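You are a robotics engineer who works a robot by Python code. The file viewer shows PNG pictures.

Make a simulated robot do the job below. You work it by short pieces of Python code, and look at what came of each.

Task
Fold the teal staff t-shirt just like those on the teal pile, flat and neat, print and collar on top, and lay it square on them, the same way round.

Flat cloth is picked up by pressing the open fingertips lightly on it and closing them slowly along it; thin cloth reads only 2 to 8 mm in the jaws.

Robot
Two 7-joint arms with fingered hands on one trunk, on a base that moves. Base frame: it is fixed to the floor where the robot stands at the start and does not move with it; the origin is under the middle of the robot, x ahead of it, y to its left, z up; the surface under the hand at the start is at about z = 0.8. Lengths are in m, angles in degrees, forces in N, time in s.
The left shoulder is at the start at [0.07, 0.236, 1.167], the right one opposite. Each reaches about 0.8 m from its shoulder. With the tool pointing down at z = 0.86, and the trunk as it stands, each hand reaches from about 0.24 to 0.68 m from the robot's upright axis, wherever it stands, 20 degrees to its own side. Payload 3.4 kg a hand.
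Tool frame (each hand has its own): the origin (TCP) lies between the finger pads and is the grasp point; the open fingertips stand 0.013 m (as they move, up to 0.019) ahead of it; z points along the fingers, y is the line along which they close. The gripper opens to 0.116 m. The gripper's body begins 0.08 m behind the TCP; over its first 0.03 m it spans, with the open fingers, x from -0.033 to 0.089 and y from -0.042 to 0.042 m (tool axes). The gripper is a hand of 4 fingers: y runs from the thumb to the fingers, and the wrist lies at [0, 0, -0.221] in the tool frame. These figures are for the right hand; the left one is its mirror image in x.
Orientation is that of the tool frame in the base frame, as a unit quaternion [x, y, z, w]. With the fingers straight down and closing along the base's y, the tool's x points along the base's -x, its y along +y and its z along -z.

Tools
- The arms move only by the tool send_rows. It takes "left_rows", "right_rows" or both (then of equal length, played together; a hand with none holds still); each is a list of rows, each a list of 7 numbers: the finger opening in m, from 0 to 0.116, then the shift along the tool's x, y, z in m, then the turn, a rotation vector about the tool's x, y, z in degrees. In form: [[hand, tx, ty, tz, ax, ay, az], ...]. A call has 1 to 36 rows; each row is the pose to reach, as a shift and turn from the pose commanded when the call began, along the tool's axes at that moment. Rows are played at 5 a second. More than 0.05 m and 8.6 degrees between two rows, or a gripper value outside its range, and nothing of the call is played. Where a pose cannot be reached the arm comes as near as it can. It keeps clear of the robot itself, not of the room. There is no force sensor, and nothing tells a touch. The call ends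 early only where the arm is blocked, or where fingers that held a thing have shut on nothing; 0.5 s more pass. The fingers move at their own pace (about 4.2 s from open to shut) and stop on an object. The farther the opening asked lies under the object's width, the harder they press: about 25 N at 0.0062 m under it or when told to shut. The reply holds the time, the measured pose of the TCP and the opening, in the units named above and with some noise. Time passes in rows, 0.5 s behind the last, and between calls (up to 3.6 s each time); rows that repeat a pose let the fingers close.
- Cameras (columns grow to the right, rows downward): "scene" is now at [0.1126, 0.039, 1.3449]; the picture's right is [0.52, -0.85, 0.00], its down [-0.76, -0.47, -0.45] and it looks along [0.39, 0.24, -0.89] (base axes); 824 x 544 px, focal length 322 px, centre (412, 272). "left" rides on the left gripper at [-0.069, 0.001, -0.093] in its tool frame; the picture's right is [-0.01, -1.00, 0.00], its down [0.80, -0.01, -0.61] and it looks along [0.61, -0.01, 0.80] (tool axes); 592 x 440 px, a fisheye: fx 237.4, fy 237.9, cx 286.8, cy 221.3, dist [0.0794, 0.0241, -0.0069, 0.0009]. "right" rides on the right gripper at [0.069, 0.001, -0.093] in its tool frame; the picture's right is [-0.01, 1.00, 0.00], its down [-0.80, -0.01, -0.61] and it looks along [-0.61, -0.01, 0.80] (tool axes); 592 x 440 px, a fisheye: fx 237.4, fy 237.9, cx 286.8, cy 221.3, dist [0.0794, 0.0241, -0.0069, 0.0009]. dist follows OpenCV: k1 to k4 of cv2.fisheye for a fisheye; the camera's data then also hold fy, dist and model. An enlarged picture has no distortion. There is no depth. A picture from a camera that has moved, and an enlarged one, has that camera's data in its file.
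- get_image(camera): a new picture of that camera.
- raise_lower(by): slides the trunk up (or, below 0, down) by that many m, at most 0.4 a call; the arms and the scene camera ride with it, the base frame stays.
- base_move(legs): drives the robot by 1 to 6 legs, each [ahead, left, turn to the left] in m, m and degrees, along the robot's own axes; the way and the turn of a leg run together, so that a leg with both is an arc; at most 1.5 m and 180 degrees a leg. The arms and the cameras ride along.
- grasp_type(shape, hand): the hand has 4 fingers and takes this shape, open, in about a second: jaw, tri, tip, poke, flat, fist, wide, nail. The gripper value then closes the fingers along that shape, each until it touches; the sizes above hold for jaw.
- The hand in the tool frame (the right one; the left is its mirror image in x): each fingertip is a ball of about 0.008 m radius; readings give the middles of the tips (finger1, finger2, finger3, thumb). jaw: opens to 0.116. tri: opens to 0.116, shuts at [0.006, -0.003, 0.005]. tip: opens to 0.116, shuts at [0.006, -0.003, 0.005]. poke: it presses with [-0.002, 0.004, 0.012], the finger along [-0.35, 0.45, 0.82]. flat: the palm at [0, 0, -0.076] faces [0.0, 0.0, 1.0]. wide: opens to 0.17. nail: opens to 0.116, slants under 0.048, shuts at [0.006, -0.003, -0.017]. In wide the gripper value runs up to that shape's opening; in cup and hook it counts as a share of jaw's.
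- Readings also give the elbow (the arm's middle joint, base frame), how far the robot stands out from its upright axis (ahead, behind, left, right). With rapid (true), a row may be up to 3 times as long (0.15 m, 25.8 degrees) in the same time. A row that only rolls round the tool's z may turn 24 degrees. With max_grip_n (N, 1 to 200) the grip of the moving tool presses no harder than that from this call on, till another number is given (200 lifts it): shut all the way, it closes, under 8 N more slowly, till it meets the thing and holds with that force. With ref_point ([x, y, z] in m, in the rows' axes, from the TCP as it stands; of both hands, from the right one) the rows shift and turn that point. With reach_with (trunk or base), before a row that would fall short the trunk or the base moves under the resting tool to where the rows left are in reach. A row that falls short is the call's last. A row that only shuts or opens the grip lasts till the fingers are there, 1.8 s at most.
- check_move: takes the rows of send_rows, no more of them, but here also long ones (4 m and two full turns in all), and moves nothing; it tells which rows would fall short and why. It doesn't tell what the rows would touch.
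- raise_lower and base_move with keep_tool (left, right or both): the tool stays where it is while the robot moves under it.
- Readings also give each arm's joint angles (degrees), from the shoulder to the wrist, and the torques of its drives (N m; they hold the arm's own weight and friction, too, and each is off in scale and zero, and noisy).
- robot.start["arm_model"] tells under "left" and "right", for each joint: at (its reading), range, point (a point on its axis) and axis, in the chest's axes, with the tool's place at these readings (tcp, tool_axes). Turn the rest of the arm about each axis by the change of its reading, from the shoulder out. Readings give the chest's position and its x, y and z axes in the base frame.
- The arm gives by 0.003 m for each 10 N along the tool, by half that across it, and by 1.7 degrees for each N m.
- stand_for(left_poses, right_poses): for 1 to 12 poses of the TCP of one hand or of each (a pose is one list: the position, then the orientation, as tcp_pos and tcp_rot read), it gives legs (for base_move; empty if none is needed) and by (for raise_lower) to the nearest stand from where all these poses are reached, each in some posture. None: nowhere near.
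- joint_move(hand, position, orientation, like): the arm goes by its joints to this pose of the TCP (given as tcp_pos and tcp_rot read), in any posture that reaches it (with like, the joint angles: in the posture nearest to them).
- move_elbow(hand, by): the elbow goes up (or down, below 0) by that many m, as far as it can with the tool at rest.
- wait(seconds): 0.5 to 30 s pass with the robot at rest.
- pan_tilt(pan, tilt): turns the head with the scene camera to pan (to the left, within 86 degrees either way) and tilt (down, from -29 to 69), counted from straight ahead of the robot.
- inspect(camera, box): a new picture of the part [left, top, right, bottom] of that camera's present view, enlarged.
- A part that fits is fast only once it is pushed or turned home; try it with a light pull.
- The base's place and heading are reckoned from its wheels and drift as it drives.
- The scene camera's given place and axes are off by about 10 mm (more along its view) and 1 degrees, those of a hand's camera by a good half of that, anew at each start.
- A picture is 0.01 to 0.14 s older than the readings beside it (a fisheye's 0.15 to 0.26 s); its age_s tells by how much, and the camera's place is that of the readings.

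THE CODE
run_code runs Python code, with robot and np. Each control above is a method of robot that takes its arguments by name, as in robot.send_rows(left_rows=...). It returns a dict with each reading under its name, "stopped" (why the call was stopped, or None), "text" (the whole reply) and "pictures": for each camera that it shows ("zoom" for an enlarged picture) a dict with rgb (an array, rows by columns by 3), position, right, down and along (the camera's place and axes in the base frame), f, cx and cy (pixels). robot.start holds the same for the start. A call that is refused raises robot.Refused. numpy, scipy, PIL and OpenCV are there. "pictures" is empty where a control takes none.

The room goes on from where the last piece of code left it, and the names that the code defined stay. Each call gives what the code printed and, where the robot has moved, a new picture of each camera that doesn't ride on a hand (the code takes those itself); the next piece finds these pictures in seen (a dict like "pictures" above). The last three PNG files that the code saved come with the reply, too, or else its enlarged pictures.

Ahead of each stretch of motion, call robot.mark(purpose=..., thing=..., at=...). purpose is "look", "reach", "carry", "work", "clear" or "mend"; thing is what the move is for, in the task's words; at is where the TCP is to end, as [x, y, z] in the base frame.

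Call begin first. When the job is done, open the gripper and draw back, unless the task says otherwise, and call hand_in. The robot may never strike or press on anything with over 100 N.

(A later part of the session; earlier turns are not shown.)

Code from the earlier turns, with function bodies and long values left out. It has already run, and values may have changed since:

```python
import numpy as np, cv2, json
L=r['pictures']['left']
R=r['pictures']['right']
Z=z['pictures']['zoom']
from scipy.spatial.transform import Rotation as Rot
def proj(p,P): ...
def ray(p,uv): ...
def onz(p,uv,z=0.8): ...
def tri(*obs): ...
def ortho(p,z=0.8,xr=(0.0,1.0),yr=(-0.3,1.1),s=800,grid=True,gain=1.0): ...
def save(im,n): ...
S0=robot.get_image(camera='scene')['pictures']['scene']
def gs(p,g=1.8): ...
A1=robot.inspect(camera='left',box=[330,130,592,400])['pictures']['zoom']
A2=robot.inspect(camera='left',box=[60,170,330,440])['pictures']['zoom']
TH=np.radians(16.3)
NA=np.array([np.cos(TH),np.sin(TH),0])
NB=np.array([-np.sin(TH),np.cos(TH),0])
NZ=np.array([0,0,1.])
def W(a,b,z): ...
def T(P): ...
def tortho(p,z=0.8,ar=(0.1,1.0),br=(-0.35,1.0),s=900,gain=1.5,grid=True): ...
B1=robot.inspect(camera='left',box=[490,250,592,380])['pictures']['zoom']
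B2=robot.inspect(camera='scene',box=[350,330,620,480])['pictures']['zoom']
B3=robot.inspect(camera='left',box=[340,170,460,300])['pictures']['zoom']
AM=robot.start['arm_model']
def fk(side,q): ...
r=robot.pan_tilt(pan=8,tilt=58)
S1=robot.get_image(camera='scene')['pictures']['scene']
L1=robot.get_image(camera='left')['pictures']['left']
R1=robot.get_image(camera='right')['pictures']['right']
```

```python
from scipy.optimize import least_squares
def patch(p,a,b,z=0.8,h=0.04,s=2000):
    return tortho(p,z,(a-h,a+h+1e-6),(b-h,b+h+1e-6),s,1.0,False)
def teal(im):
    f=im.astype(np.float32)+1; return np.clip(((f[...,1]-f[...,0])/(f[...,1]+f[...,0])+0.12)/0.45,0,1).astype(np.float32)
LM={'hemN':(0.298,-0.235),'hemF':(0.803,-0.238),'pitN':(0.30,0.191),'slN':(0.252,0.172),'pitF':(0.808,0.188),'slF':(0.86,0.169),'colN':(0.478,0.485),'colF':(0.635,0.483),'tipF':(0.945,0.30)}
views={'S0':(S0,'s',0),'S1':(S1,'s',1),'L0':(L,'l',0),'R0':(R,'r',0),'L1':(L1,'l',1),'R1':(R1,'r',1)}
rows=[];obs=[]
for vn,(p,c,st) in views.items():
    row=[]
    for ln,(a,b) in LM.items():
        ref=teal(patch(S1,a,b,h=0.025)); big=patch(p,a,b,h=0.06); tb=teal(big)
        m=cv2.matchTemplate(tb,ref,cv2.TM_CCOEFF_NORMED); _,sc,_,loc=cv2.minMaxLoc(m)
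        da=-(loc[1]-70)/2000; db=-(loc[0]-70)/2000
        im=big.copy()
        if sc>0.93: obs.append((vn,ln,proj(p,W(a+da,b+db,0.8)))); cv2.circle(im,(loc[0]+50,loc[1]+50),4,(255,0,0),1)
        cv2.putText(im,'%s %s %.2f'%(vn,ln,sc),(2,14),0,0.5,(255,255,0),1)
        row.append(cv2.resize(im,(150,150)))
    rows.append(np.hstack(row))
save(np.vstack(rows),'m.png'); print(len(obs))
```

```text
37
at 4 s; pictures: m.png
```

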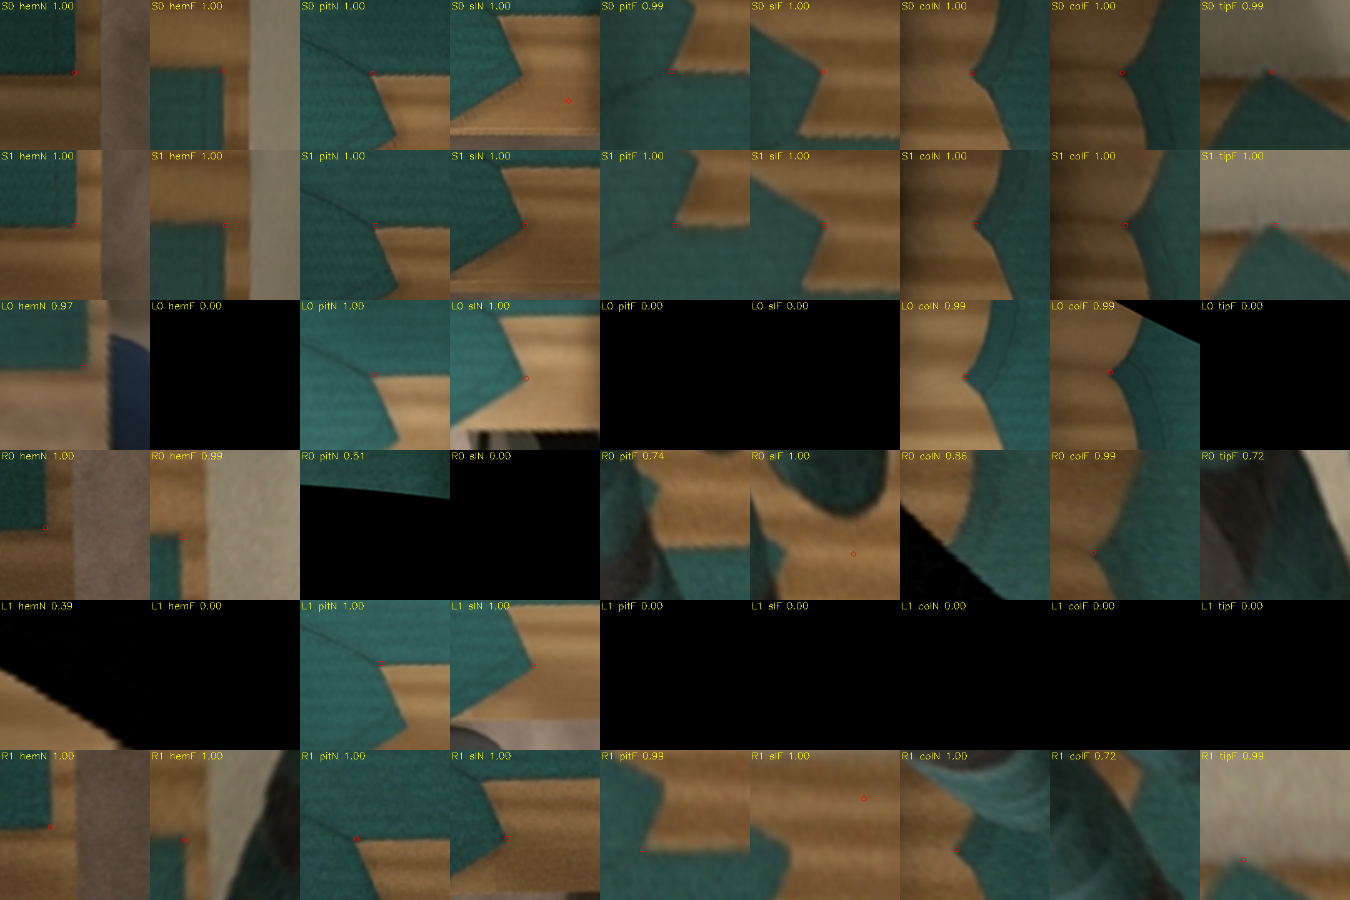

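```python
obs=[]
for vn,(p,c,st) in views.items():
    for ln,(a,b) in LM.items():
        ref=teal(patch(S1,a,b,h=0.025)); tb=teal(patch(p,a,b,h=0.06))
        m=cv2.matchTemplate(tb,ref,cv2.TM_SQDIFF)/ref.size; sc,_,loc,_=cv2.minMaxLoc(m)
        da=-(loc[1]-70)/2000; db=-(loc[0]-70)/2000
        bad=(vn,ln) in [('R0','pitN'),('R0','pitF'),('R0','slF'),('R0','colN'),('R0','tipF'),('L1','hemN'),('R1','colF'),('R1','colN')]
        if sc<0.03 and not bad and ln!='tipF': obs.append((vn,ln,proj(p,W(a+da,b+db,0.8))))
def corr(p,x):
    q=dict(p); M=np.stack([p['right'],p['down'],p['along']],1)
    U,_,Vt=np.linalg.svd(M); M=U@Vt
    q['position']=p['position']+M@x[:3]; M2=M@Rot.from_rotvec(np.radians(x[3:6])).as_matrix()
    q['right'],q['down'],q['along']=M2.T; return q
def shiftcam(p,o,c0=np.zeros(3)):
    q=dict(p); Rz=Rot.from_euler('z',o[2],degrees=True).as_matrix()
    q['position']=Rz@(p['position']-c0)+c0+np.array([o[0],o[1],0])
    for k in ('right','down','along'): q[k]=Rz@p[k]
    return q
names=[k for k in LM if k!='tipF']
def unpack(x): return {'s':x[0:6],'l':x[6:12],'r':x[12:18]},x[18:21],x[21],x[22:].reshape(-1,2)
def res(x):
    C,o,z,pts=unpack(x); out=[]
    for vn,ln,uv in obs:
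        p,c,st=views[vn]; q=corr(p,C[c])
        if st==0: q=shiftcam(q,o)
        out+=list((proj(q,W(*pts[names.index(ln)],z))-uv)/0.6)
    out+=list(C['s']/np.array([.007,.007,.01,.7,.7,.7]))+list(C['l']/np.array([.004,.004,.005,.4,.4,.4]))+list(C['r']/np.array([.004,.004,.005,.4,.4,.4]))+list(o/np.array([.004,.004,.4]))+[(z-0.802)/0.02]
    return np.array(out)
x0=np.r_[np.zeros(21),0.8,np.array([LM[k] for k in names]).ravel()]
sol=least_squares(res,x0,loss='soft_l1'); C,o,zt,pts=unpack(sol.x)
cov=np.linalg.inv(sol.jac.T@sol.jac)
np.set_printoptions(precision=4,suppress=True,linewidth=160)
print(len(obs),C,o,zt,np.sqrt(cov[21,21])); print(dict(zip(names,pts))); print(np.sqrt(np.diag(cov))[22:]); print(np.round(res(sol.x)[:2*len(obs)]*0.6,1))
```

```text
32 {'s': array([-0.0074, -0.0029,  0.009 ,  0.2196, -0.4543, -0.6772]), 'l': array([-0.0012,  0.0017,  0.0127, -0.2349,  0.0547,  0.0466]), 'r': array([-0.0029,  0.0035,  0.0006, -0.5899, -0.3331,  0.338 ])} [-0.0019 -0.0004 -0.0402] 0.8115860121259645 0.0054448102406204615
{'hemN': array([ 0.3014, -0.2135]), 'hemF': array([ 0.7932, -0.2105]), 'pitN': array([0.2979, 0.1997]), 'slN': array([0.2507, 0.1803]), 'pitF': array([0.7934, 0.2042]), 'slF': array([0.8434, 0.1865]), 'colN': array([0.4669, 0.4878]), 'colF': array([0.6202, 0.4891])}
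[0.0038 0.0038 0.0089 0.0053 0.0039 0.0027 0.0035 0.0025 0.0091 0.0044 0.0098 0.0046 0.0057 0.0051 0.0072 0.0055]
[-0.1 -0.1  0.1  0.   0.1 -0.1 -0.2  0.3  0.1  0.  -0.1  0.1  0.2  0.1 -0.1  0.   0.  -0.1  0.1  0.  -0.  -0.2  0.   0.2  0.  -0.1 -0.   0.1  0.  -0.  -0.2
 -0.1  0.1  0.2  0.   0.3 -0.1 -0.4 -0.2  0.1  0.2  0.1 -0.1  0.2  0.1 -0.1 -0.   0.4  0.   0.  -0.1 -0.3 -0.1 -0.3  0.1  0.   0.  -0.1 -0.2 -0.1  0.1 -0.1
 -0.1  0.3]
at 4 s; pictures: none, as the robot has not moved
```

```python
from scipy.spatial.transform import Slerp
ST={}
def upd(r):
    for k,v in r.items():
        if k not in('pictures',): ST[k]=v
    return r
upd(r)
CMD={}
def sync(sides=('left','right')):
    for s in sides: CMD[s]=[np.array(ST[s+'_tcp_pos']),Rot.from_quat(ST[s+'_tcp_rot']),CMD[s][2] if s in CMD else 0.116]
sync()
def ori(yaw,tilt=0,tdir=0):
    # yaw: direction of tool y in table frame (0=+a, 90=+b); fingers tilted by tilt towards table direction tdir
    y=np.cos(np.radians(yaw))*NA+np.sin(np.radians(yaw))*NB; z=-NZ
    R0=Rot.from_matrix(np.stack([np.cross(y,z),y,z],1))
    d=np.cos(np.radians(tdir))*NA+np.sin(np.radians(tdir))*NB
    return Rot.from_rotvec(np.cross(z,d)*np.radians(tilt))*R0
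def torows(side,poses):
    p0,R0,_=CMD[side]
    return [[float(np.clip(o,0,0.116))]+list(map(float,R0.inv().apply(p-p0)))+list(map(float,np.degrees((R0.inv()*Rr).as_rotvec()))) for p,Rr,o in poses]
def ease(n):
    t=np.arange(1,n+1)/n; return 0.45*t+0.55*(3*t*t-2*t**3)
def seg(A,B,n,via=None,e=True):
    ts=ease(n) if e else np.arange(1,n+1)/n; sl=Slerp([0,1],Rot.concatenate([A[1],B[1]])); out=[]
    for t in ts:
        t=min(t,1.0)
        p=A[0]*(1-t)+B[0]*t if via is None else (1-t)**2*A[0]+2*t*(1-t)*via+t*t*B[0]
        out.append([p,sl(t),A[2]*(1-t)+B[2]*t])
    return out
def steps(side,poses):
    q=[CMD[side]]+poses
    return max(np.linalg.norm(q[i+1][0]-q[i][0]) for i in range(len(poses))),max(np.degrees((q[i][1].inv()*q[i+1][1]).magnitude()) for i in range(len(poses)))
def show():
    print('t',ST['clock'],'stopped',ST['stopped'],'base',ST['robot x, y, heading'],'chest z',ST['chest position'][2])
    for s in('left','right'):
        P=np.array(ST[s+'_tcp_pos']); 
        print(s,'tcp',T(P),'err',(T(P-CMD[s][0])*1000).round(1),'ang %.1f'%np.degrees((Rot.from_quat(ST[s+'_tcp_rot'])*CMD[s][1].inv()).magnitude()),'open',ST[s+'_opening'],'elbow',T(ST[s+'_elbow']))
        print('   q',ST[s+'_joint angles'],'tau',ST[s+'_joint torques']); print('   tips',ST[s+'_fingertips'])
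def kw(left,right):
    k={}
    if left: k['left_rows']=torows('left',left)
    if right: k['right_rows']=torows('right',right)
    return k
def chk(left=None,right=None):
    t=robot.check_move(**kw(left,right))['text']; print(t); return t
def go(left=None,right=None,quiet=False,**k):
    r=upd(robot.send_rows(**kw(left,right),**k))
    if left: CMD['left']=list(left[-1])
    if right: CMD['right']=list(right[-1])
    if r['stopped']: print('STOPPED',r['stopped']); print(r['text'])
    if not quiet: show()
    return r
def pic(c): return robot.get_image(camera=c)['pictures'][c]
for yl,yr in((0,0),(180,180)):
    Lp=[W(0.245,0.30,0.87),ori(yl+(1 if yl==0 else -1)*0.0),0.055]; Rp=[W(0.311,-0.183,0.87),ori(yr),0.06]
    l=seg(CMD['left'],Lp,18); rr=seg(CMD['right'],Rp,18)
    print(yl,yr,steps('left',l),steps('right',rr)); chk(l,rr)
```

```text
0 0 (np.float64(0.021356296618547228), np.float64(6.3186100408411425)) (np.float64(0.029853688709840103), np.float64(6.310597458338506))
every row is in reach
left fingertips at the last pose, as now bent (base frame): [[0.219, 0.356, 0.866], [0.208, 0.392, 0.866], [0.081, 0.355, 0.866], [0.092, 0.319, 0.866]]
right fingertips at the last pose, as now bent (base frame): [[0.407, -0.053, 0.865], [0.418, -0.089, 0.865], [0.291, -0.126, 0.865], [0.281, -0.09, 0.865]]
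180 180 (np.float64(0.021356296618547228), np.float64(6.397471696934093)) (np.float64(0.029853688709840103), np.float64(6.405492380055773))
every row is in reach
left fingertips at the last pose, as now bent (base frame): [[0.081, 0.355, 0.866], [0.092, 0.319, 0.866], [0.219, 0.356, 0.866], [0.208, 0.392, 0.866]]
right fingertips at the last pose, as now bent (base frame): [[0.291, -0.126, 0.865], [0.281, -0.09, 0.865], [0.407, -0.053, 0.865], [0.418, -0.089, 0.865]]
at 4 s; pictures: scene
```

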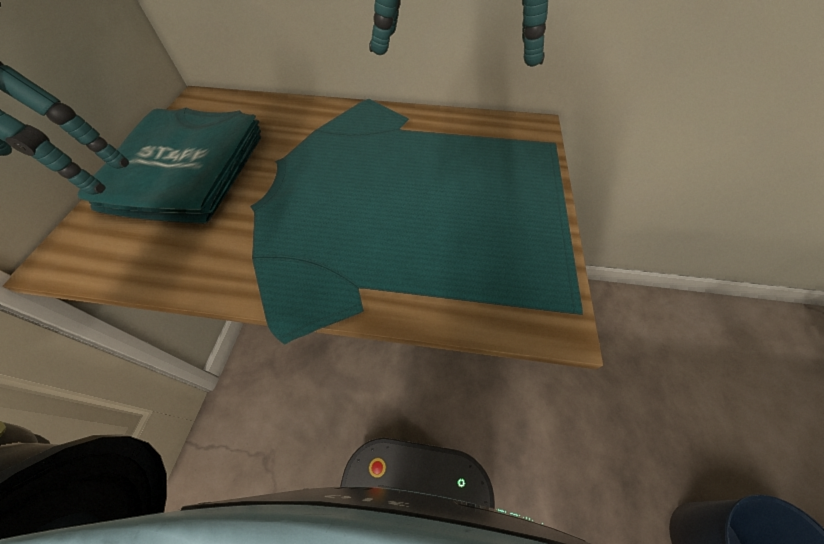

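```python
def chest():
    return np.array(ST['chest position']),np.array(ST['chest axes']).T
def ik(side,P,Rr,q0,ch=None,wmid=0.002):
    c,Mc=ch if ch is not None else chest()
    rg=np.array(AM[side]['range']); Pc=Mc.T@(P-c); Rc=Mc.T@Rr.as_matrix()
    def f(q):
        p,Rm,_=fk(side,q)
        return np.r_[(p-Pc)*100,Rot.from_matrix(Rm@Rc.T).as_rotvec()*20,(q-q0)*0.002,((q-rg.mean(1))/(rg[:,1]-rg[:,0])*2)**3*wmid*10]
    s=least_squares(f,np.clip(q0,rg[:,0]+1.1,rg[:,1]-1.1),bounds=(rg[:,0]+1,rg[:,1]-1))
    p,Rm,pts=fk(side,s.x)
    return s.x,np.linalg.norm(p-Pc),T(c+pts[3]@Mc.T)
for side,tp in(('left',W(0.245,0.30,0.82)),('right',W(0.311,-0.183,0.82))):
    for yaw in(0,180):
        q=np.array(ST[side+'_joint angles'])
        for P,Rr,o in seg(CMD[side],[tp,ori(yaw),0.05],12): q,e,el=ik(side,P,Rr,q)
        print(side,yaw,q.round(0),round(e,4),el)
```

```text
left 0 [ -54.  128.   22.  124.  -92.   47. -119.] 0.0 [0.1127 0.4793 1.2495]
left 180 [-50. 137.  15. 124. -87.  38.  61.] 0.0 [0.1276 0.4517 1.2782]
right 0 [ 116.   37. -146.  108.  101.  -47.   56.] 0.0 [ 0.1599 -0.354   1.2435]
right 180 [ 105.   46. -132.  108.   91.  -58. -123.] 0.0 [ 0.1471 -0.3834  1.2023]
at 4 s; pictures: none, as the robot has not moved
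```

```python
robot.mark(purpose='reach',thing='teal staff t-shirt',at=W(0.245,0.30,0.82).round(3).tolist())
Lp=[W(0.245,0.30,0.875),ori(180),0.055]; Rp=[W(0.311,-0.183,0.875),ori(0),0.06]
l=seg(CMD['left'],Lp,15,via=W(0.245,0.31,1.02)); rr=seg(CMD['right'],Rp,15,via=W(0.311,-0.17,1.05))
print(steps('left',l),steps('right',rr))
go(l,rr)
L2=pic('left'); R2=pic('right'); S2=pic('scene')
save(np.hstack([gs(L2),gs(R2)]),'h.png')
```

```text
(np.float64(0.02568806649696382), np.float64(7.690083958868393)) (np.float64(0.03756086496643915), np.float64(7.585656738192603))
t 7.9 stopped None base [-0.1266, 0.0039, 15.6] chest z 1.1662
left tcp [0.2438 0.2997 0.8754] err [-1.2 -0.3  0.4] ang 0.3 open 0.0544 elbow [0.0905 0.4663 1.303 ]
   q [-36.9, 133.1, 13.8, 129.2, -78.6, 46.6, 54.9] tau [8.34, 2.17, 6.19, -1.24, 0.14, 0.09, -0.11]
   tips [[-0.0198, 0.0356, 0.0048], [0.0187, 0.035, 0.0056], [0.0189, -0.0345, 0.005], [-0.019, -0.0357, 0.0053]]
right tcp [ 0.3101 -0.1835  0.8749] err [-0.9 -0.5 -0.1] ang 0.1 open 0.0589 elbow [ 0.1279 -0.4     1.214 ]
   q [109.7, 51.2, -125.8, 112.6, 94.1, -66.8, 56.0] tau [12.48, 0.0, 3.12, -1.41, -0.15, 0.05, 0.16]
   tips [[0.0193, 0.0369, 0.005], [-0.0192, 0.0366, 0.0052], [-0.0188, -0.0374, 0.0052], [0.0189, -0.0378, 0.0052]]
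at 8 s; pictures: scene, h.png
```

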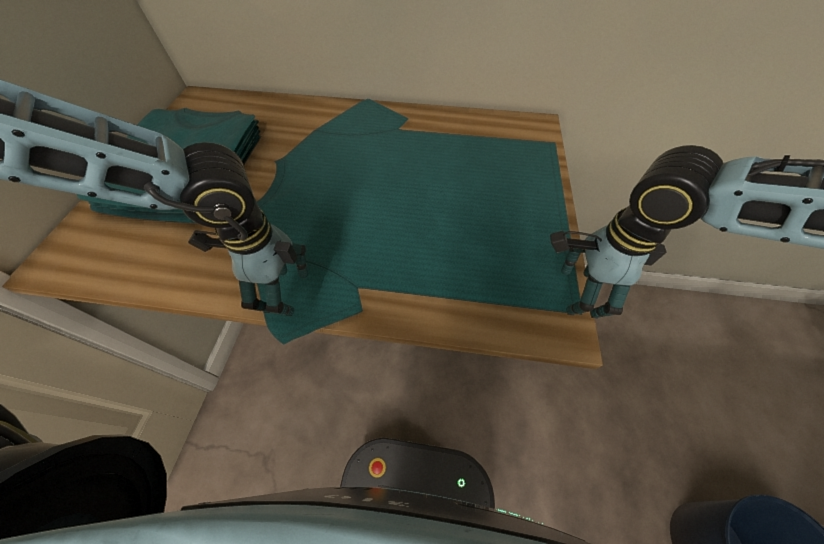

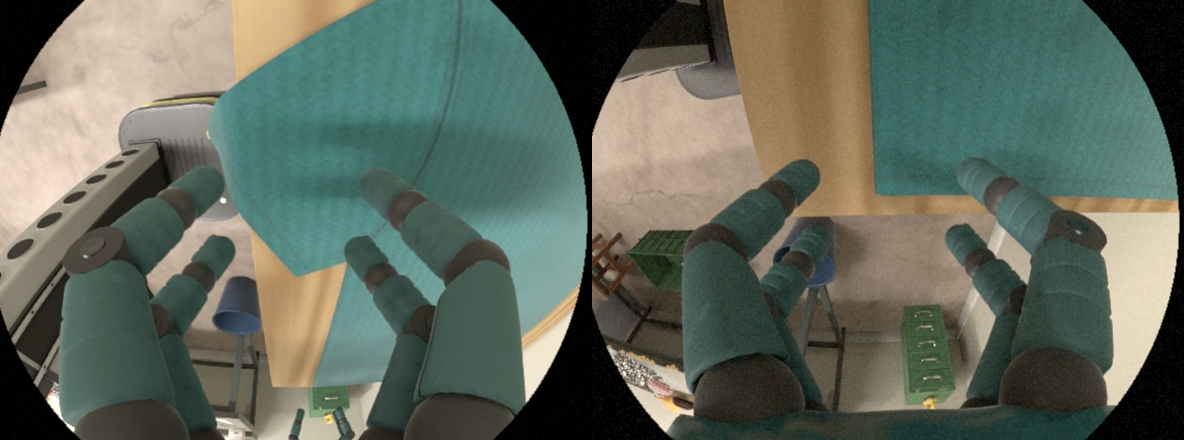

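```python
views.update({'L2':(L2,'l',1),'R2':(R2,'r',1)})
for vn,ln in(('L2','slN'),('R2','hemN')):
    p=views[vn][0]; a,b=LM[ln]
    ref=teal(patch(S1,a,b,h=0.015)); tb=teal(patch(p,a,b,h=0.05))
    m=cv2.matchTemplate(tb,ref,cv2.TM_SQDIFF)/ref.size; sc,_,loc,_=cv2.minMaxLoc(m)
    uv=proj(p,W(a-(loc[1]-70)/2000,b-(loc[0]-70)/2000,0.8)); print(vn,ln,sc,uv); obs.append((vn,ln,uv))
sol=least_squares(res,sol.x,loss='soft_l1'); C,o,zt,pts=unpack(sol.x); cov=np.linalg.inv(sol.jac.T@sol.jac)
print(len(obs),C,o,zt,np.sqrt(cov[21,21])); print(dict(zip(names,pts))); print(np.round(res(sol.x)[:2*len(obs)]*0.6,1))
def tipsW(s):
    return np.array(ST[s+'_tcp_pos'])+Rot.from_quat(ST[s+'_tcp_rot']).apply(np.array(ST[s+'_fingertips']))
ims=[]
for s,p,c in(('left',L2,'l'),('right',R2,'r')):
    im=cv2.resize(gs(p)[120:300,140:440],None,fx=3,fy=3,interpolation=cv2.INTER_CUBIC)
    for q,col in((p,(255,0,0)),(corr(p,C[c]),(255,255,0))):
        for P in tipsW(s):
            uv=(proj(q,P)-[140,120]+0.5)*3-0.5; rad=0.008/np.linalg.norm(P-q['position'])*237*3
            cv2.circle(im,tuple(np.round(uv).astype(int)),int(rad),col,1)
    ims.append(im)
save(np.vstack(ims),'h.png')
```

```text
L2 slN 0.0042526754550635815 [296.3582 276.7214]
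R2 hemN 0.002864261157810688 [283.7454 194.8426]
34 {'s': array([-0.0078, -0.0042,  0.0083,  0.2526, -0.2874, -0.4999]), 'l': array([-0.0017,  0.0003,  0.0105, -0.1792,  0.006 ,  0.27  ]), 'r': array([-0.0035,  0.0041, -0.0002, -0.7371, -0.489 ,  0.5007])} [-0.0019 -0.0009 -0.0456] 0.8123143061542153 0.004273092239594458
{'hemN': array([ 0.3018, -0.215 ]), 'hemF': array([ 0.795 , -0.2142]), 'pitN': array([0.2998, 0.1989]), 'slN': array([0.2526, 0.1796]), 'pitF': array([0.7966, 0.2015]), 'slF': array([0.8467, 0.1835]), 'colN': array([0.4702, 0.4865]), 'colF': array([0.6235, 0.4871])}
[-0.1 -0.1  0.1  0.   0.1 -0.2 -0.2  0.2  0.1 -0.  -0.1  0.1  0.2  0.  -0.1  0.1  0.  -0.1  0.1  0.  -0.  -0.2  0.   0.1 -0.  -0.1 -0.1  0.1  0.1 -0.  -0.2
  0.  -0.1  0.2  0.1  0.4 -0.1 -0.4 -0.2  0.2  0.2  0.  -0.1  0.2  0.1 -0.   0.1  0.4  0.1  0.1  0.  -0.3 -0.2 -0.2  0.2 -0.   0.1 -0.  -0.2  0.   0.1 -0.2
 -0.2  0.2 -0.1 -0.1  0.  -0.1]
at 8 s; pictures: h.png
```

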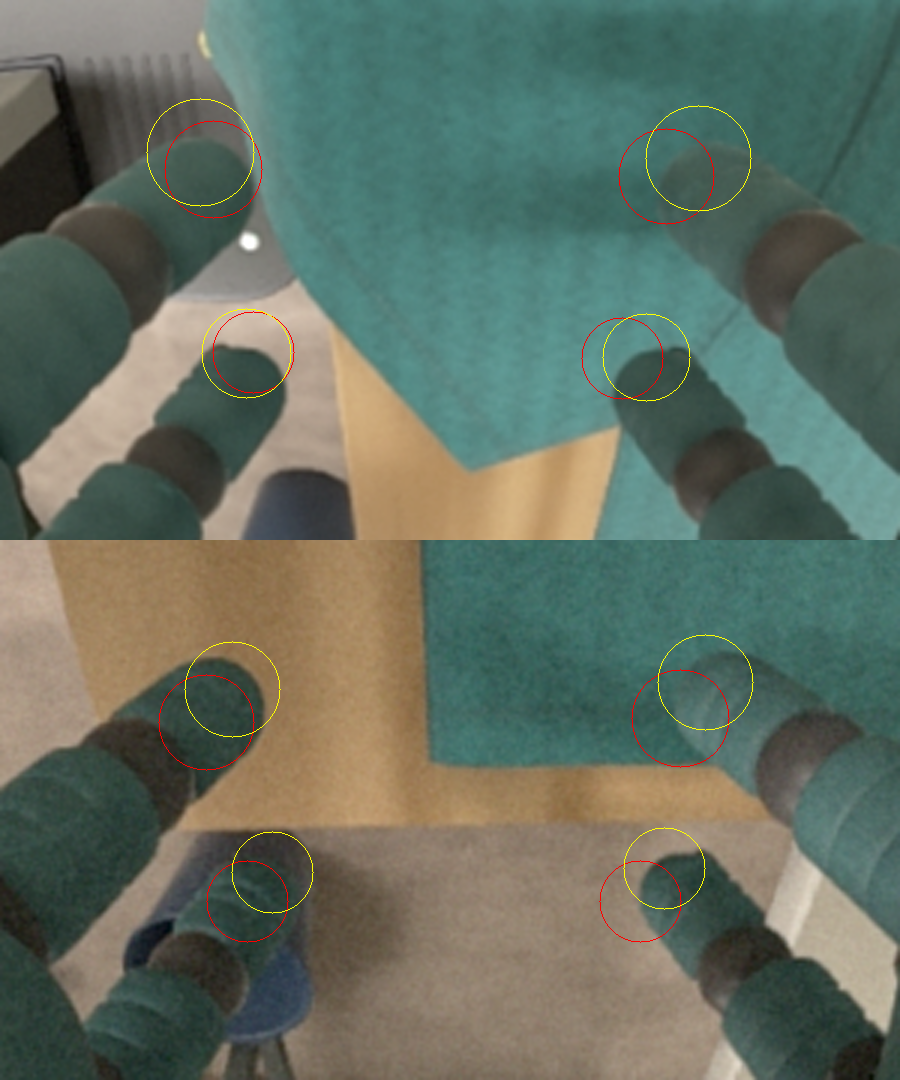

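```python
ZT=0.810
def cp(p,c): return corr(p,C[c])
i1=tortho(cp(L2,'l'),ZT,(0.14,0.40),(0.14,0.44),2000,1.2); i2=tortho(cp(R2,'r'),ZT,(0.14,0.40),(-0.28,-0.02),2000,1.4)
save(np.hstack([i1,i2]),'h.png')
save(tortho(cp(S1,'s'),ZT),'o.png')
save(tortho(cp(S1,'s'),0.862,(0.35,0.85),(0.5,0.92),2000),'p.png')
```

```text
at 8 s; pictures: h.png, o.png, p.png
```

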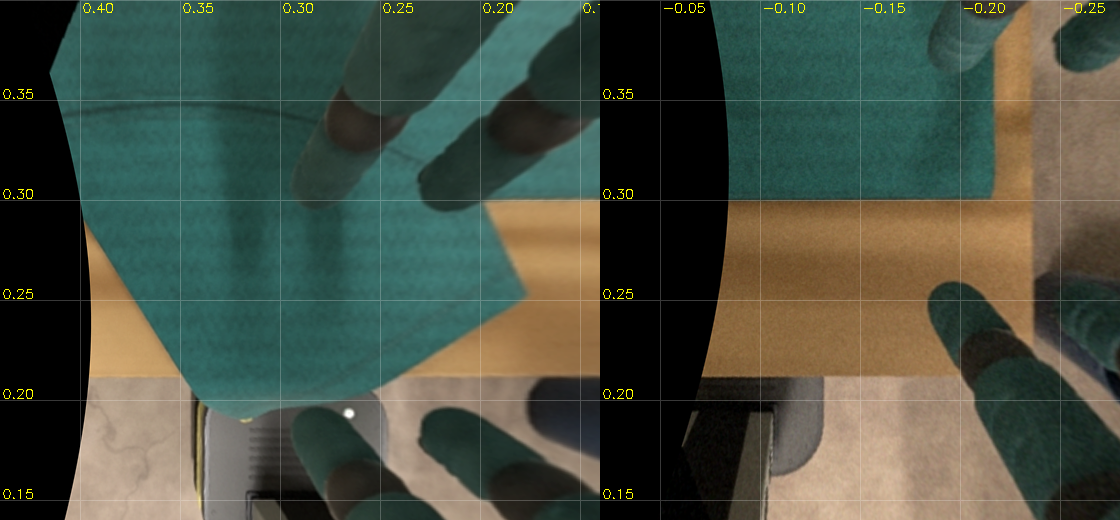

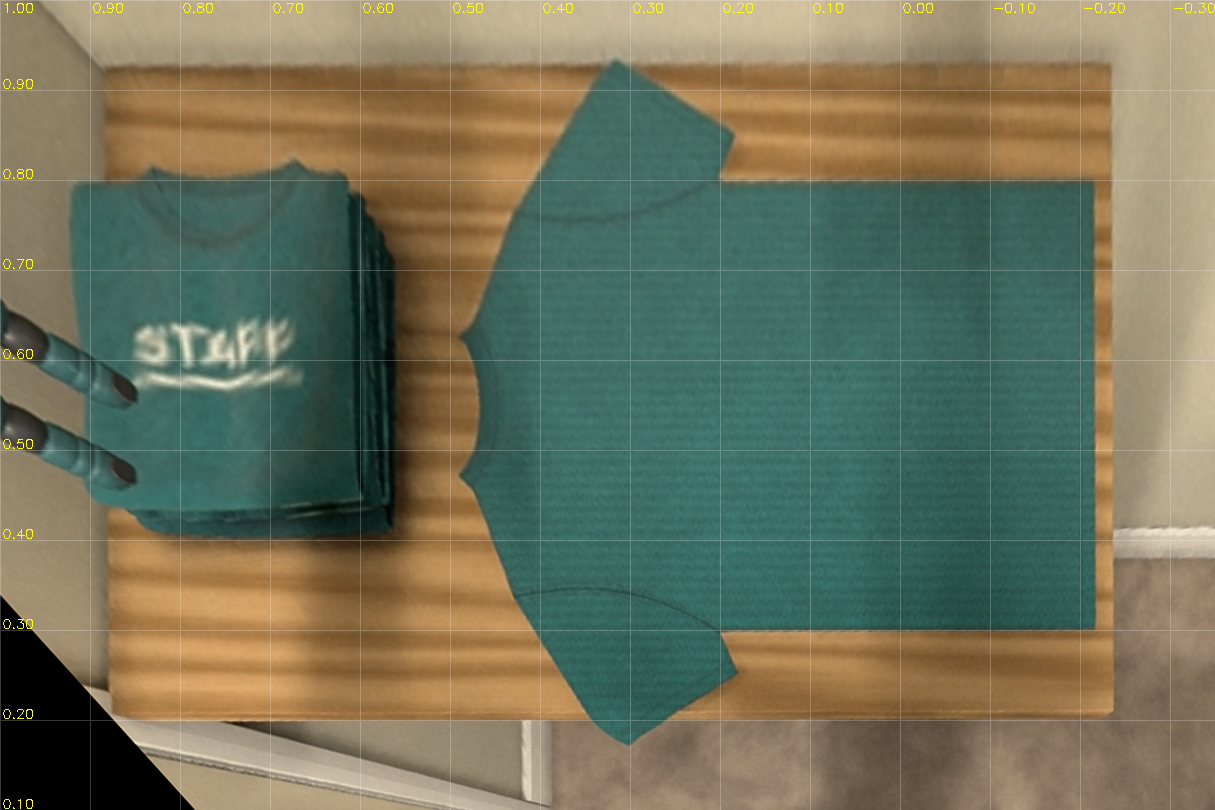

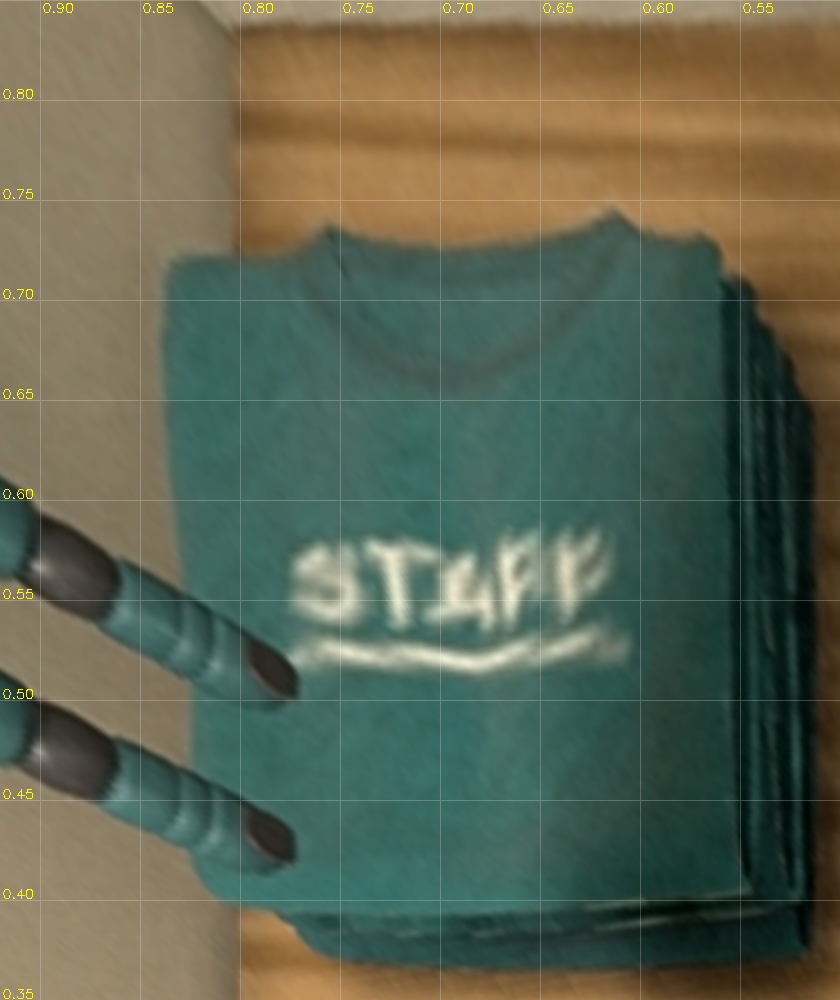

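```python
def tipz(s): return np.array(ST[s+'_fingertips'])
Lp=[W(0.250,0.302,0.829),ori(180),0.05]; Rp=[W(0.311,-0.187,0.829),ori(0),0.06]
go(seg(CMD['left'],Lp,4),seg(CMD['right'],Rp,4))
for z in (0.825,0.821):
    Lp=[W(0.250,0.302,z),ori(180),0.05]; Rp=[W(0.311,-0.187,z),ori(0),0.06]
    go([Lp],[Rp])
L3=pic('left'); R3=pic('right')
save(np.hstack([gs(L3),gs(R3)]),'h.png')
```

```text
t 9.3 stopped None base [-0.1266, 0.0039, 15.6] chest z 1.1662
left tcp [0.2489 0.3018 0.83  ] err [-1.1 -0.2  1. ] ang 0.2 open 0.0499 elbow [0.1186 0.4592 1.279 ]
   q [-47.6, 134.9, 15.4, 125.2, -85.8, 41.2, 59.4] tau [8.64, 1.79, 5.93, -0.78, -0.01, -0.12, -0.03]
   tips [[-0.0188, 0.0326, 0.0044], [0.0183, 0.0327, 0.0039], [0.0195, -0.0329, 0.0041], [-0.0191, -0.0335, 0.0045]]
right tcp [ 0.3107 -0.1875  0.8292] err [-0.3 -0.5  0.2] ang 0.1 open 0.0589 elbow [ 0.136  -0.3971  1.192 ]
   q [102.6, 50.1, -126.0, 109.5, 89.0, -62.5, 56.4] tau [11.9, -0.27, 3.04, -1.53, -0.14, 0.12, 0.14]
   tips [[0.0193, 0.0369, 0.005], [-0.0192, 0.0366, 0.0052], [-0.0188, -0.0374, 0.0052], [0.0189, -0.0378, 0.0052]]
t 10.0 stopped None base [-0.1266, 0.0039, 15.6] chest z 1.1661
left tcp [0.2496 0.3015 0.8258] err [-0.4 -0.5  0.8] ang 0.2 open 0.0499 elbow [0.1215 0.4583 1.277 ]
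   q [-48.6, 135.3, 15.6, 124.7, -86.3, 40.7, 59.9] tau [8.61, 1.7, 5.6, -0.51, -0.06, -0.08, -0.01]
   tips [[-0.0188, 0.0326, 0.0044], [0.0183, 0.0327, 0.0039], [0.0195, -0.0329, 0.0041], [-0.0191, -0.0335, 0.0045]]
right tcp [ 0.3107 -0.1877  0.8251] err [-0.3 -0.7  0.1] ang 0.1 open 0.0589 elbow [ 0.1363 -0.3962  1.19  ]
   q [102.0, 49.9, -126.1, 109.3, 88.6, -62.1, 56.5] tau [11.82, -0.05, 3.13, -1.25, -0.15, 0.14, 0.15]
   tips [[0.0193, 0.0369, 0.005], [-0.0192, 0.0366, 0.0052], [-0.0188, -0.0374, 0.0052], [0.0189, -0.0378, 0.0052]]
t 10.6 stopped None base [-0.1266, 0.0039, 15.6] chest z 1.1661
left tcp [0.2497 0.3012 0.822 ] err [-0.3 -0.8  1. ] ang 0.2 open 0.0499 elbow [0.1232 0.4568 1.276 ]
   q [-49.5, 135.5, 15.6, 124.4, -86.9, 40.1, 60.3] tau [8.77, 1.63, 5.1, 0.02, -0.07, -0.08, -0.02]
   tips [[-0.0188, 0.0326, 0.0044], [0.0183, 0.0327, 0.0039], [0.0195, -0.0329, 0.0041], [-0.0191, -0.0335, 0.0045]]
right tcp [ 0.3108 -0.1878  0.8213] err [-0.2 -0.8  0.3] ang 0.1 open 0.0589 elbow [ 0.1375 -0.3955  1.188 ]
   q [101.5, 49.7, -126.2, 109.0, 88.2, -61.7, 56.6] tau [11.99, 0.35, 2.75, -1.21, -0.17, 0.17, 0.16]
   tips [[0.0193, 0.0369, 0.005], [-0.0192, 0.0366, 0.0052], [-0.0188, -0.0374, 0.0052], [0.0189, -0.0378, 0.0052]]
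at 11 s; pictures: scene, h.png
```

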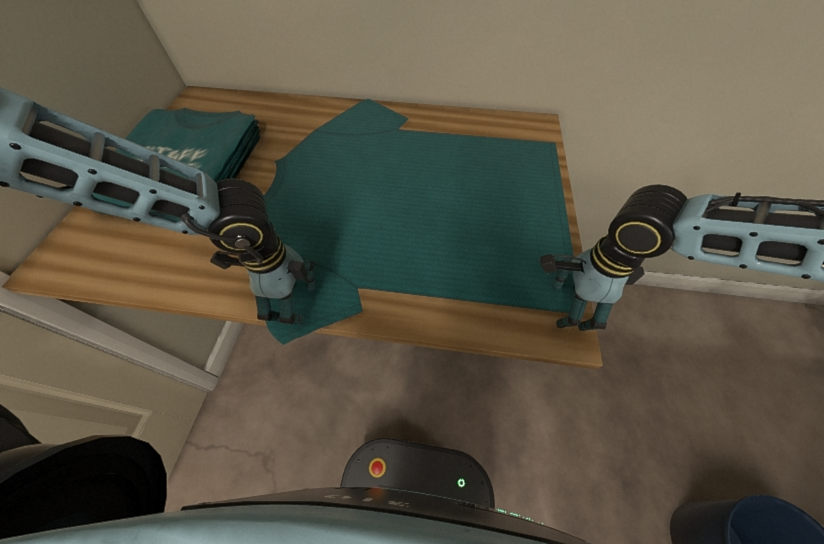

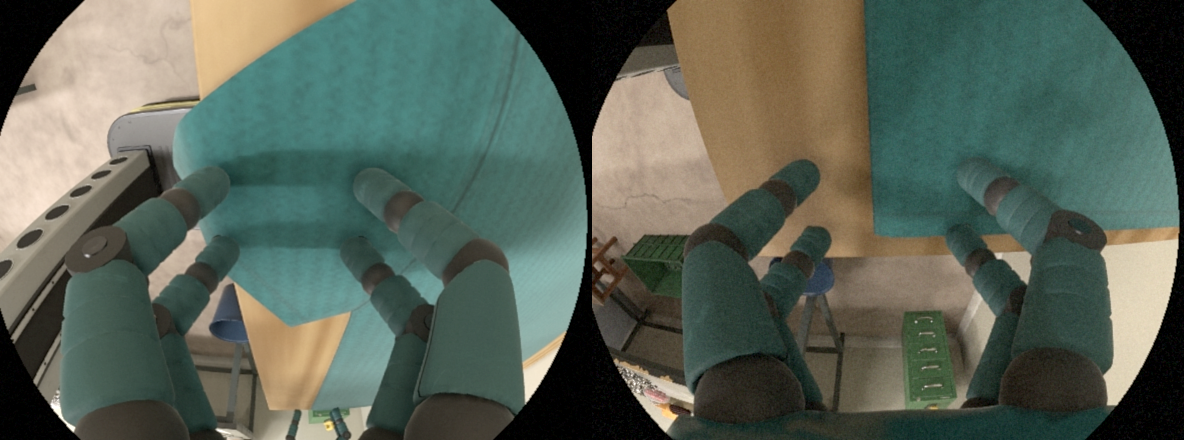

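```python
def jac(side):
    q=np.array(ST[side+'_joint angles']); c,Mc=chest(); p0,_,_=fk(side,q); J=[]
    for i in range(7):
        d=q.copy(); d[i]+=0.1; J.append(Mc@(fk(side,d)[0]-p0)/np.radians(0.1))
    return np.array(J)
tau0={s:np.array(ST[s+'_joint torques']) for s in('left','right')}
def fz(s):
    J=jac(s)[:,2]; d=np.array(ST[s+'_joint torques'])-tau0[s]; return round(float(-J@d/(J@J)),1)
print(jac('left')[:,2],jac('right')[:,2])
for z in (0.818,0.815):
    Lp=[W(0.250,0.302,z),ori(180),0.05]; Rp=[W(0.311,-0.187,z),ori(0),0.06]
    go([Lp],[Rp]); print('F',fz('left'),fz('right'))
    if max(fz('left'),fz('right'))>4: break
L4=pic('left'); R4=pic('right')
save(np.vstack([cv2.resize(gs(p)[100:320,140:440],None,fx=3,fy=3,interpolation=cv2.INTER_CUBIC) for p in(L4,R4)]),'h.png')
```

```text
[ 0.2957  0.0207  0.1895 -0.0336 -0.0003  0.0007 -0.    ] [ 0.3627  0.0026  0.2871 -0.0049  0.0002  0.0007 -0.    ]
t 11.4 stopped None base [-0.1266, 0.0039, 15.6] chest z 1.1661
left tcp [0.2494 0.3012 0.8184] err [-0.6 -0.8  0.4] ang 0.2 open 0.0499 elbow [0.126 0.456 1.274]
   q [-50.3, 135.8, 15.7, 124.1, -87.4, 39.6, 60.8] tau [9.09, 1.57, 5.27, -0.16, 0.01, 0.01, -0.03]
   tips [[-0.0188, 0.0326, 0.0044], [0.0183, 0.0327, 0.0039], [0.0195, -0.0329, 0.0041], [-0.0191, -0.0335, 0.0045]]
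right tcp [ 0.3105 -0.1879  0.8177] err [-0.5 -0.9 -0.3] ang 0.1 open 0.0589 elbow [ 0.1378 -0.3945  1.187 ]
   q [101.0, 49.6, -126.3, 108.7, 87.9, -61.2, 56.7] tau [12.5, -0.1, 3.05, -1.25, -0.09, 0.09, 0.11]
   tips [[0.0193, 0.0369, 0.005], [-0.0192, 0.0366, 0.0052], [-0.0188, -0.0374, 0.0052], [0.0189, -0.0378, 0.0052]]
F -1.1 -1.3
t 12.0 stopped None base [-0.1266, 0.0039, 15.6] chest z 1.1662
left tcp [0.2493 0.3011 0.8161] err [-0.7 -0.9  1.1] ang 0.2 open 0.0499 elbow [0.127  0.4557 1.273 ]
   q [-50.8, 136.0, 15.7, 123.9, -87.7, 39.3, 61.1] tau [8.63, 1.55, 5.4, -0.43, -0.04, -0.12, -0.02]
   tips [[-0.0188, 0.0326, 0.0044], [0.0183, 0.0327, 0.0039], [0.0195, -0.0329, 0.0041], [-0.0191, -0.0335, 0.0045]]
right tcp [ 0.3106 -0.1879  0.8158] err [-0.4 -0.9  0.8] ang 0.1 open 0.0592 elbow [ 0.1388 -0.3948  1.186 ]
   q [100.7, 49.5, -126.3, 108.5, 87.7, -61.0, 56.7] tau [11.81, -0.01, 2.74, -1.1, -0.16, 0.18, 0.17]
   tips [[0.0194, 0.0384, 0.0054], [-0.0187, 0.0382, 0.0049], [-0.0188, -0.0374, 0.0052], [0.0189, -0.0378, 0.0052]]
F -0.2 0.3
at 12 s; pictures: scene, h.png
```

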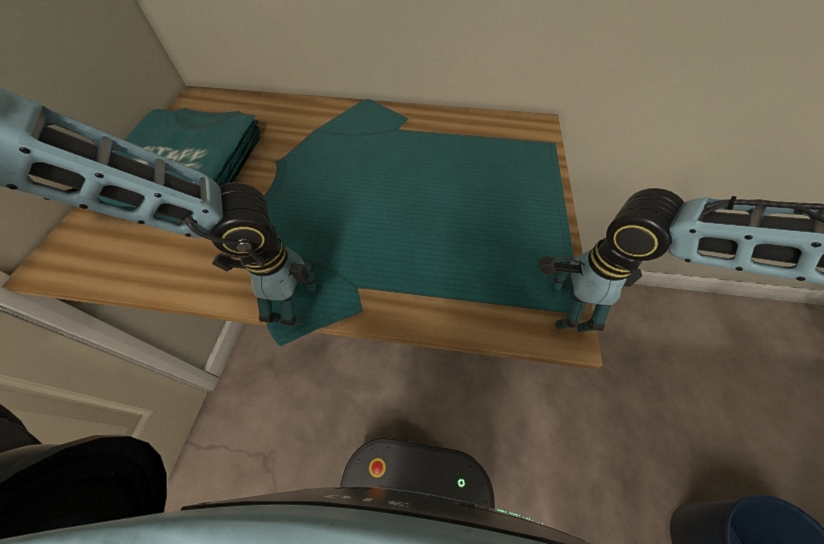

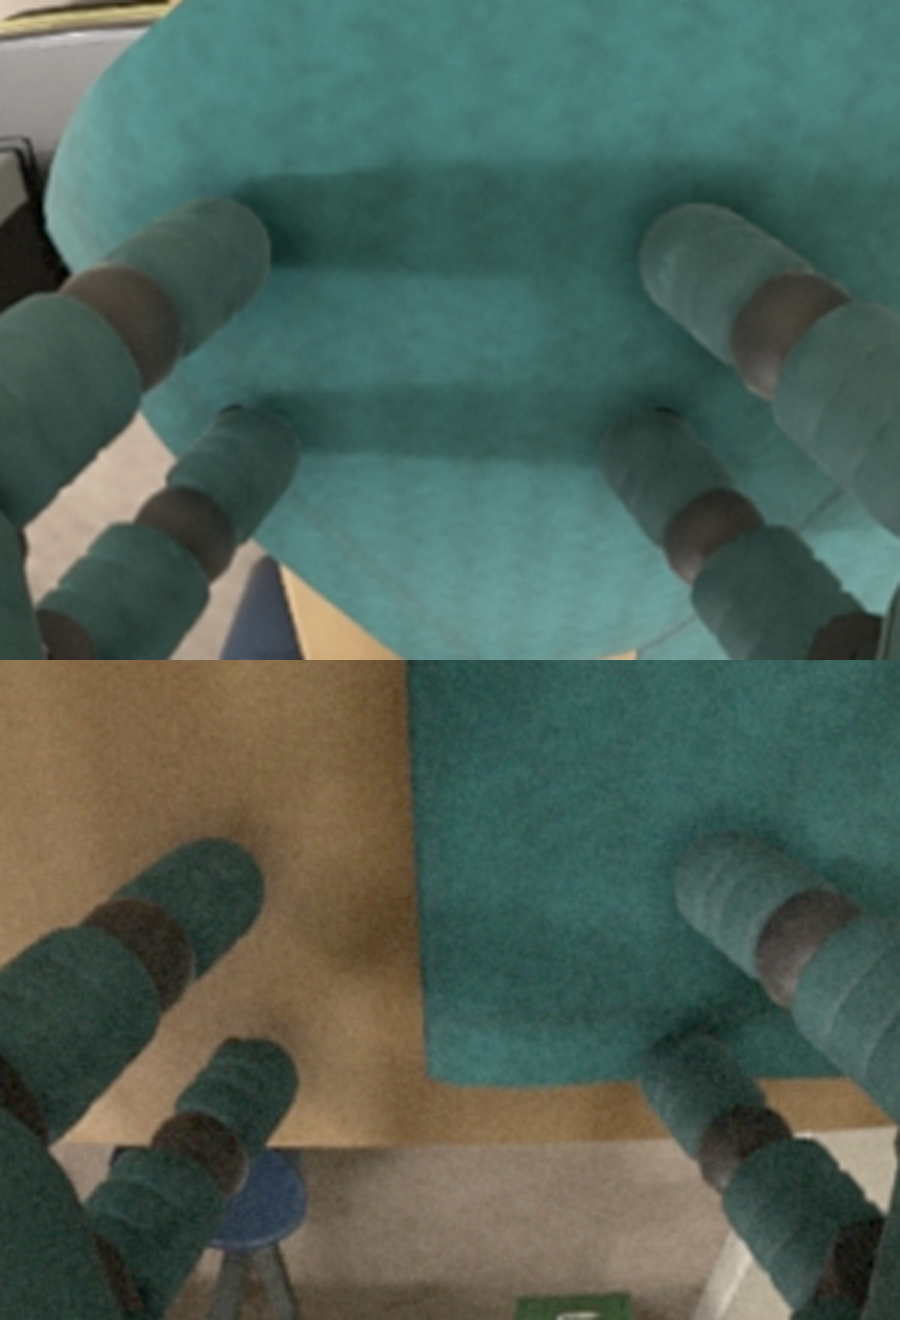

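```python
Lp=[W(0.250,0.302,0.812),ori(180),0.05]; Rp=[W(0.311,-0.187,0.8125),ori(0),0.06]
go([Lp],[Rp]); print('F',fz('left'),fz('right'))
n=14
l=[[Lp[0],Lp[1],0.05*(1-(i+1)/n)] for i in range(n)]+[[Lp[0],Lp[1],0.0]]*2
rr=[[Rp[0],Rp[1],0.06*(1-(i+1)/n)] for i in range(n)]+[[Rp[0],Rp[1],0.0]]*2
if max(fz('left'),fz('right'))<15:
    go(l,rr); print('F',fz('left'),fz('right'))
def hands(n='h.png',box=(100,320,140,440),k=2):
    global LL,RR
    LL=pic('left'); RR=pic('right')
    save(np.hstack([cv2.resize(gs(p)[box[0]:box[1],box[2]:box[3]],None,fx=k,fy=k,interpolation=cv2.INTER_CUBIC) for p in(LL,RR)]),n)
hands(box=(40,340,120,460))
```

```text
t 12.5 stopped None base [-0.1266, 0.0038, 15.6] chest z 1.1664
left tcp [0.249  0.3013 0.8151] err [-1.  -0.7  3.1] ang 0.1 open 0.0502 elbow [0.128  0.4554 1.272 ]
   q [-51.2, 136.1, 15.7, 123.6, -88.0, 39.1, 61.1] tau [6.76, 1.43, 3.63, -0.2, 0.25, 0.25, -0.07]
   tips [[-0.019, 0.0324, 0.0034], [0.0194, 0.0325, 0.0036], [0.0195, -0.0329, 0.0041], [-0.0191, -0.0335, 0.0045]]
right tcp [ 0.3101 -0.188   0.8148] err [-0.9 -1.   2.3] ang 0.2 open 0.0592 elbow [ 0.139  -0.3939  1.185 ]
   q [100.5, 49.4, -126.4, 108.4, 87.3, -60.7, 57.0] tau [9.7, -0.22, 2.02, -1.49, -0.07, 0.11, 0.13]
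   tips [[0.0192, 0.0385, 0.0037], [-0.0197, 0.0374, 0.0042], [-0.0188, -0.0374, 0.0052], [0.0189, -0.0378, 0.0052]]
F 7.0 4.9
t 20.4 stopped None base [-0.1266, 0.0039, 15.6] chest z 1.1662
left tcp [0.2491 0.3014 0.814 ] err [-0.9 -0.6  2. ] ang 0.2 open 0.0102 elbow [0.128  0.4554 1.271 ]
   q [-51.3, 136.1, 15.7, 123.7, -88.1, 39.0, 61.2] tau [7.93, 0.99, 4.17, 0.15, 0.12, 0.09, -0.06]
   tips [[-0.0177, 0.0075, 0.0015], [0.0183, 0.0078, 0.0037], [0.0194, -0.0081, 0.003], [-0.0188, -0.009, 0.0016]]
right tcp [ 0.3109 -0.1875  0.8136] err [-0.1 -0.5  1.1] ang 0.2 open 0.0112 elbow [ 0.139  -0.3939  1.185 ]
   q [100.3, 49.2, -126.3, 108.2, 87.5, -60.8, 56.8] tau [10.59, 0.31, 2.15, -0.83, 0.21, -0.13, 0.15]
   tips [[0.0191, 0.007, 0.0018], [-0.0189, 0.009, 0.0022], [-0.0186, -0.008, 0.0021], [0.0187, -0.0097, 0.0025]]
F 3.6 3.2
at 21 s; pictures: scene, h.png
```

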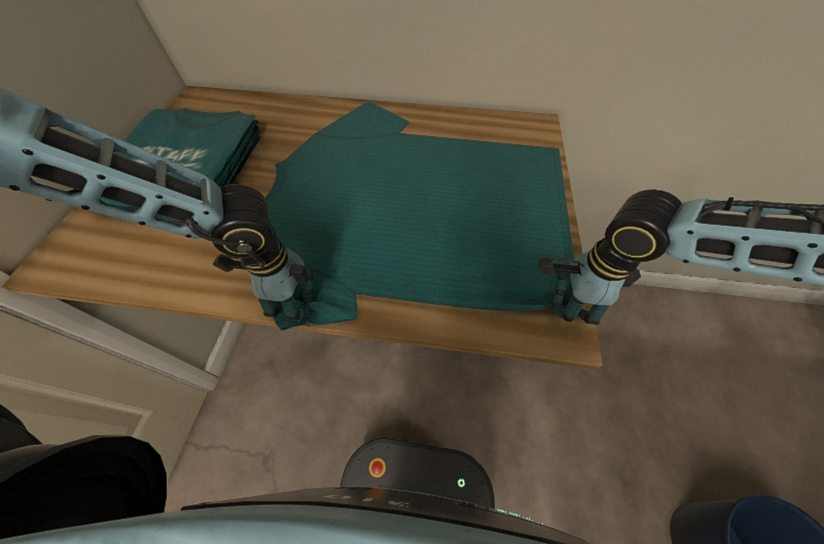

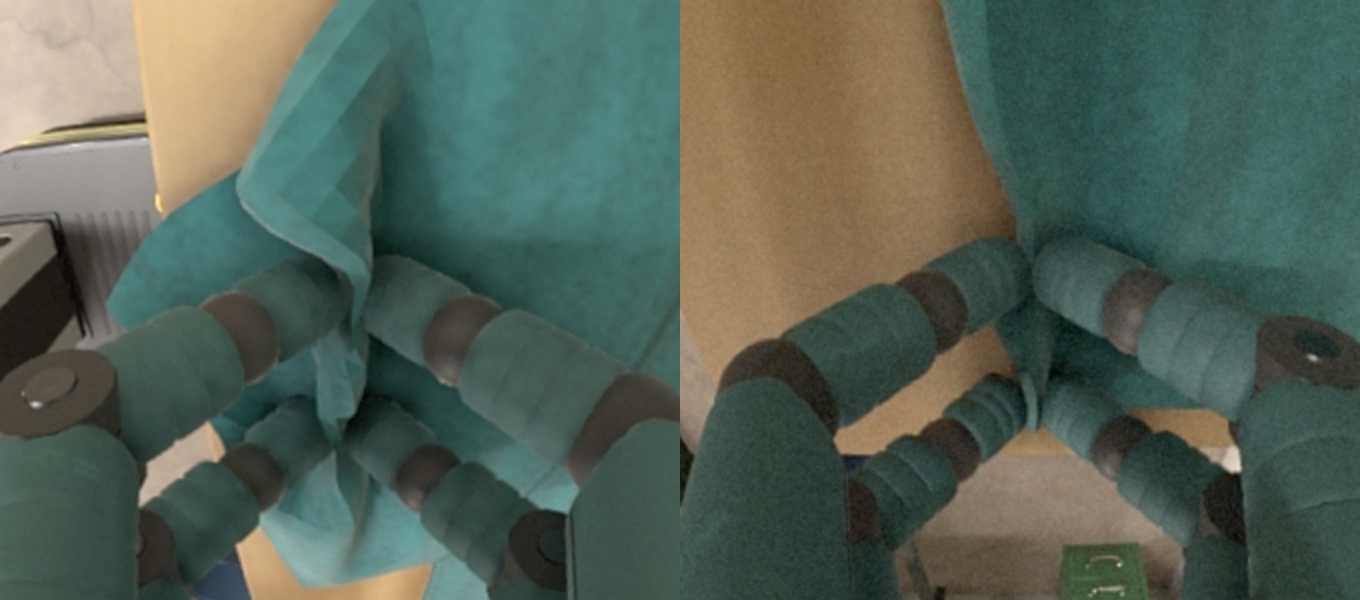

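```python
robot.mark(purpose='work',thing='teal staff t-shirt',at=W(0.115,0.302,0.83).round(3).tolist())
Lp=[W(0.115,0.304,0.832),ori(180,20,180),0.0]; Rp=[W(0.178,-0.189,0.830),ori(0,10,180),0.0]
l=seg(CMD['left'],Lp,10,via=W(0.235,0.303,0.836)); rr=seg(CMD['right'],Rp,10,via=W(0.296,-0.188,0.834))
t=chk(l,rr)
if 'every row' in t:
    go(l,rr)
    S=pic('scene'); save(tortho(cp(S,'s'),0.803),'o.png'); hands(box=(0,340,100,480))
```

```text
every row is in reach
left fingertips at the last pose, as now bent (base frame): [[0.012, 0.339, 0.833], [0.021, 0.302, 0.832], [0.036, 0.307, 0.827], [0.026, 0.344, 0.828]]
right fingertips at the last pose, as now bent (base frame): [[0.224, -0.112, 0.826], [0.237, -0.148, 0.826], [0.221, -0.153, 0.829], [0.209, -0.117, 0.829]]
t 23.2 stopped None base [-0.1266, 0.0039, 15.6] chest z 1.1686
left tcp [0.1146 0.3034 0.8325] err [-0.4 -0.6  0.5] ang 0.4 open 0.0102 elbow [0.1019 0.4766 1.276 ]
   q [-45.3, 130.4, 8.6, 135.8, -76.2, 50.1, 53.7] tau [7.69, 1.38, 3.92, 1.55, 0.38, 0.46, -0.07]
   tips [[-0.0177, 0.0075, 0.0015], [0.0183, 0.0078, 0.0037], [0.0194, -0.0081, 0.003], [-0.0188, -0.009, 0.0016]]
right tcp [ 0.1776 -0.1898  0.83  ] err [-0.4 -0.8  0. ] ang 0.1 open 0.0112 elbow [ 0.0849 -0.4364  1.173 ]
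   q [98.4, 64.1, -124.7, 130.9, 83.9, -71.2, 64.6] tau [8.27, -0.1, 2.63, -0.65, 0.17, -0.08, 0.12]
   tips [[0.0191, 0.007, 0.0018], [-0.0187, 0.0078, 0.0017], [-0.0192, -0.0095, 0.0031], [0.0187, -0.0097, 0.0025]]
at 24 s; pictures: scene, o.png, h.png
```

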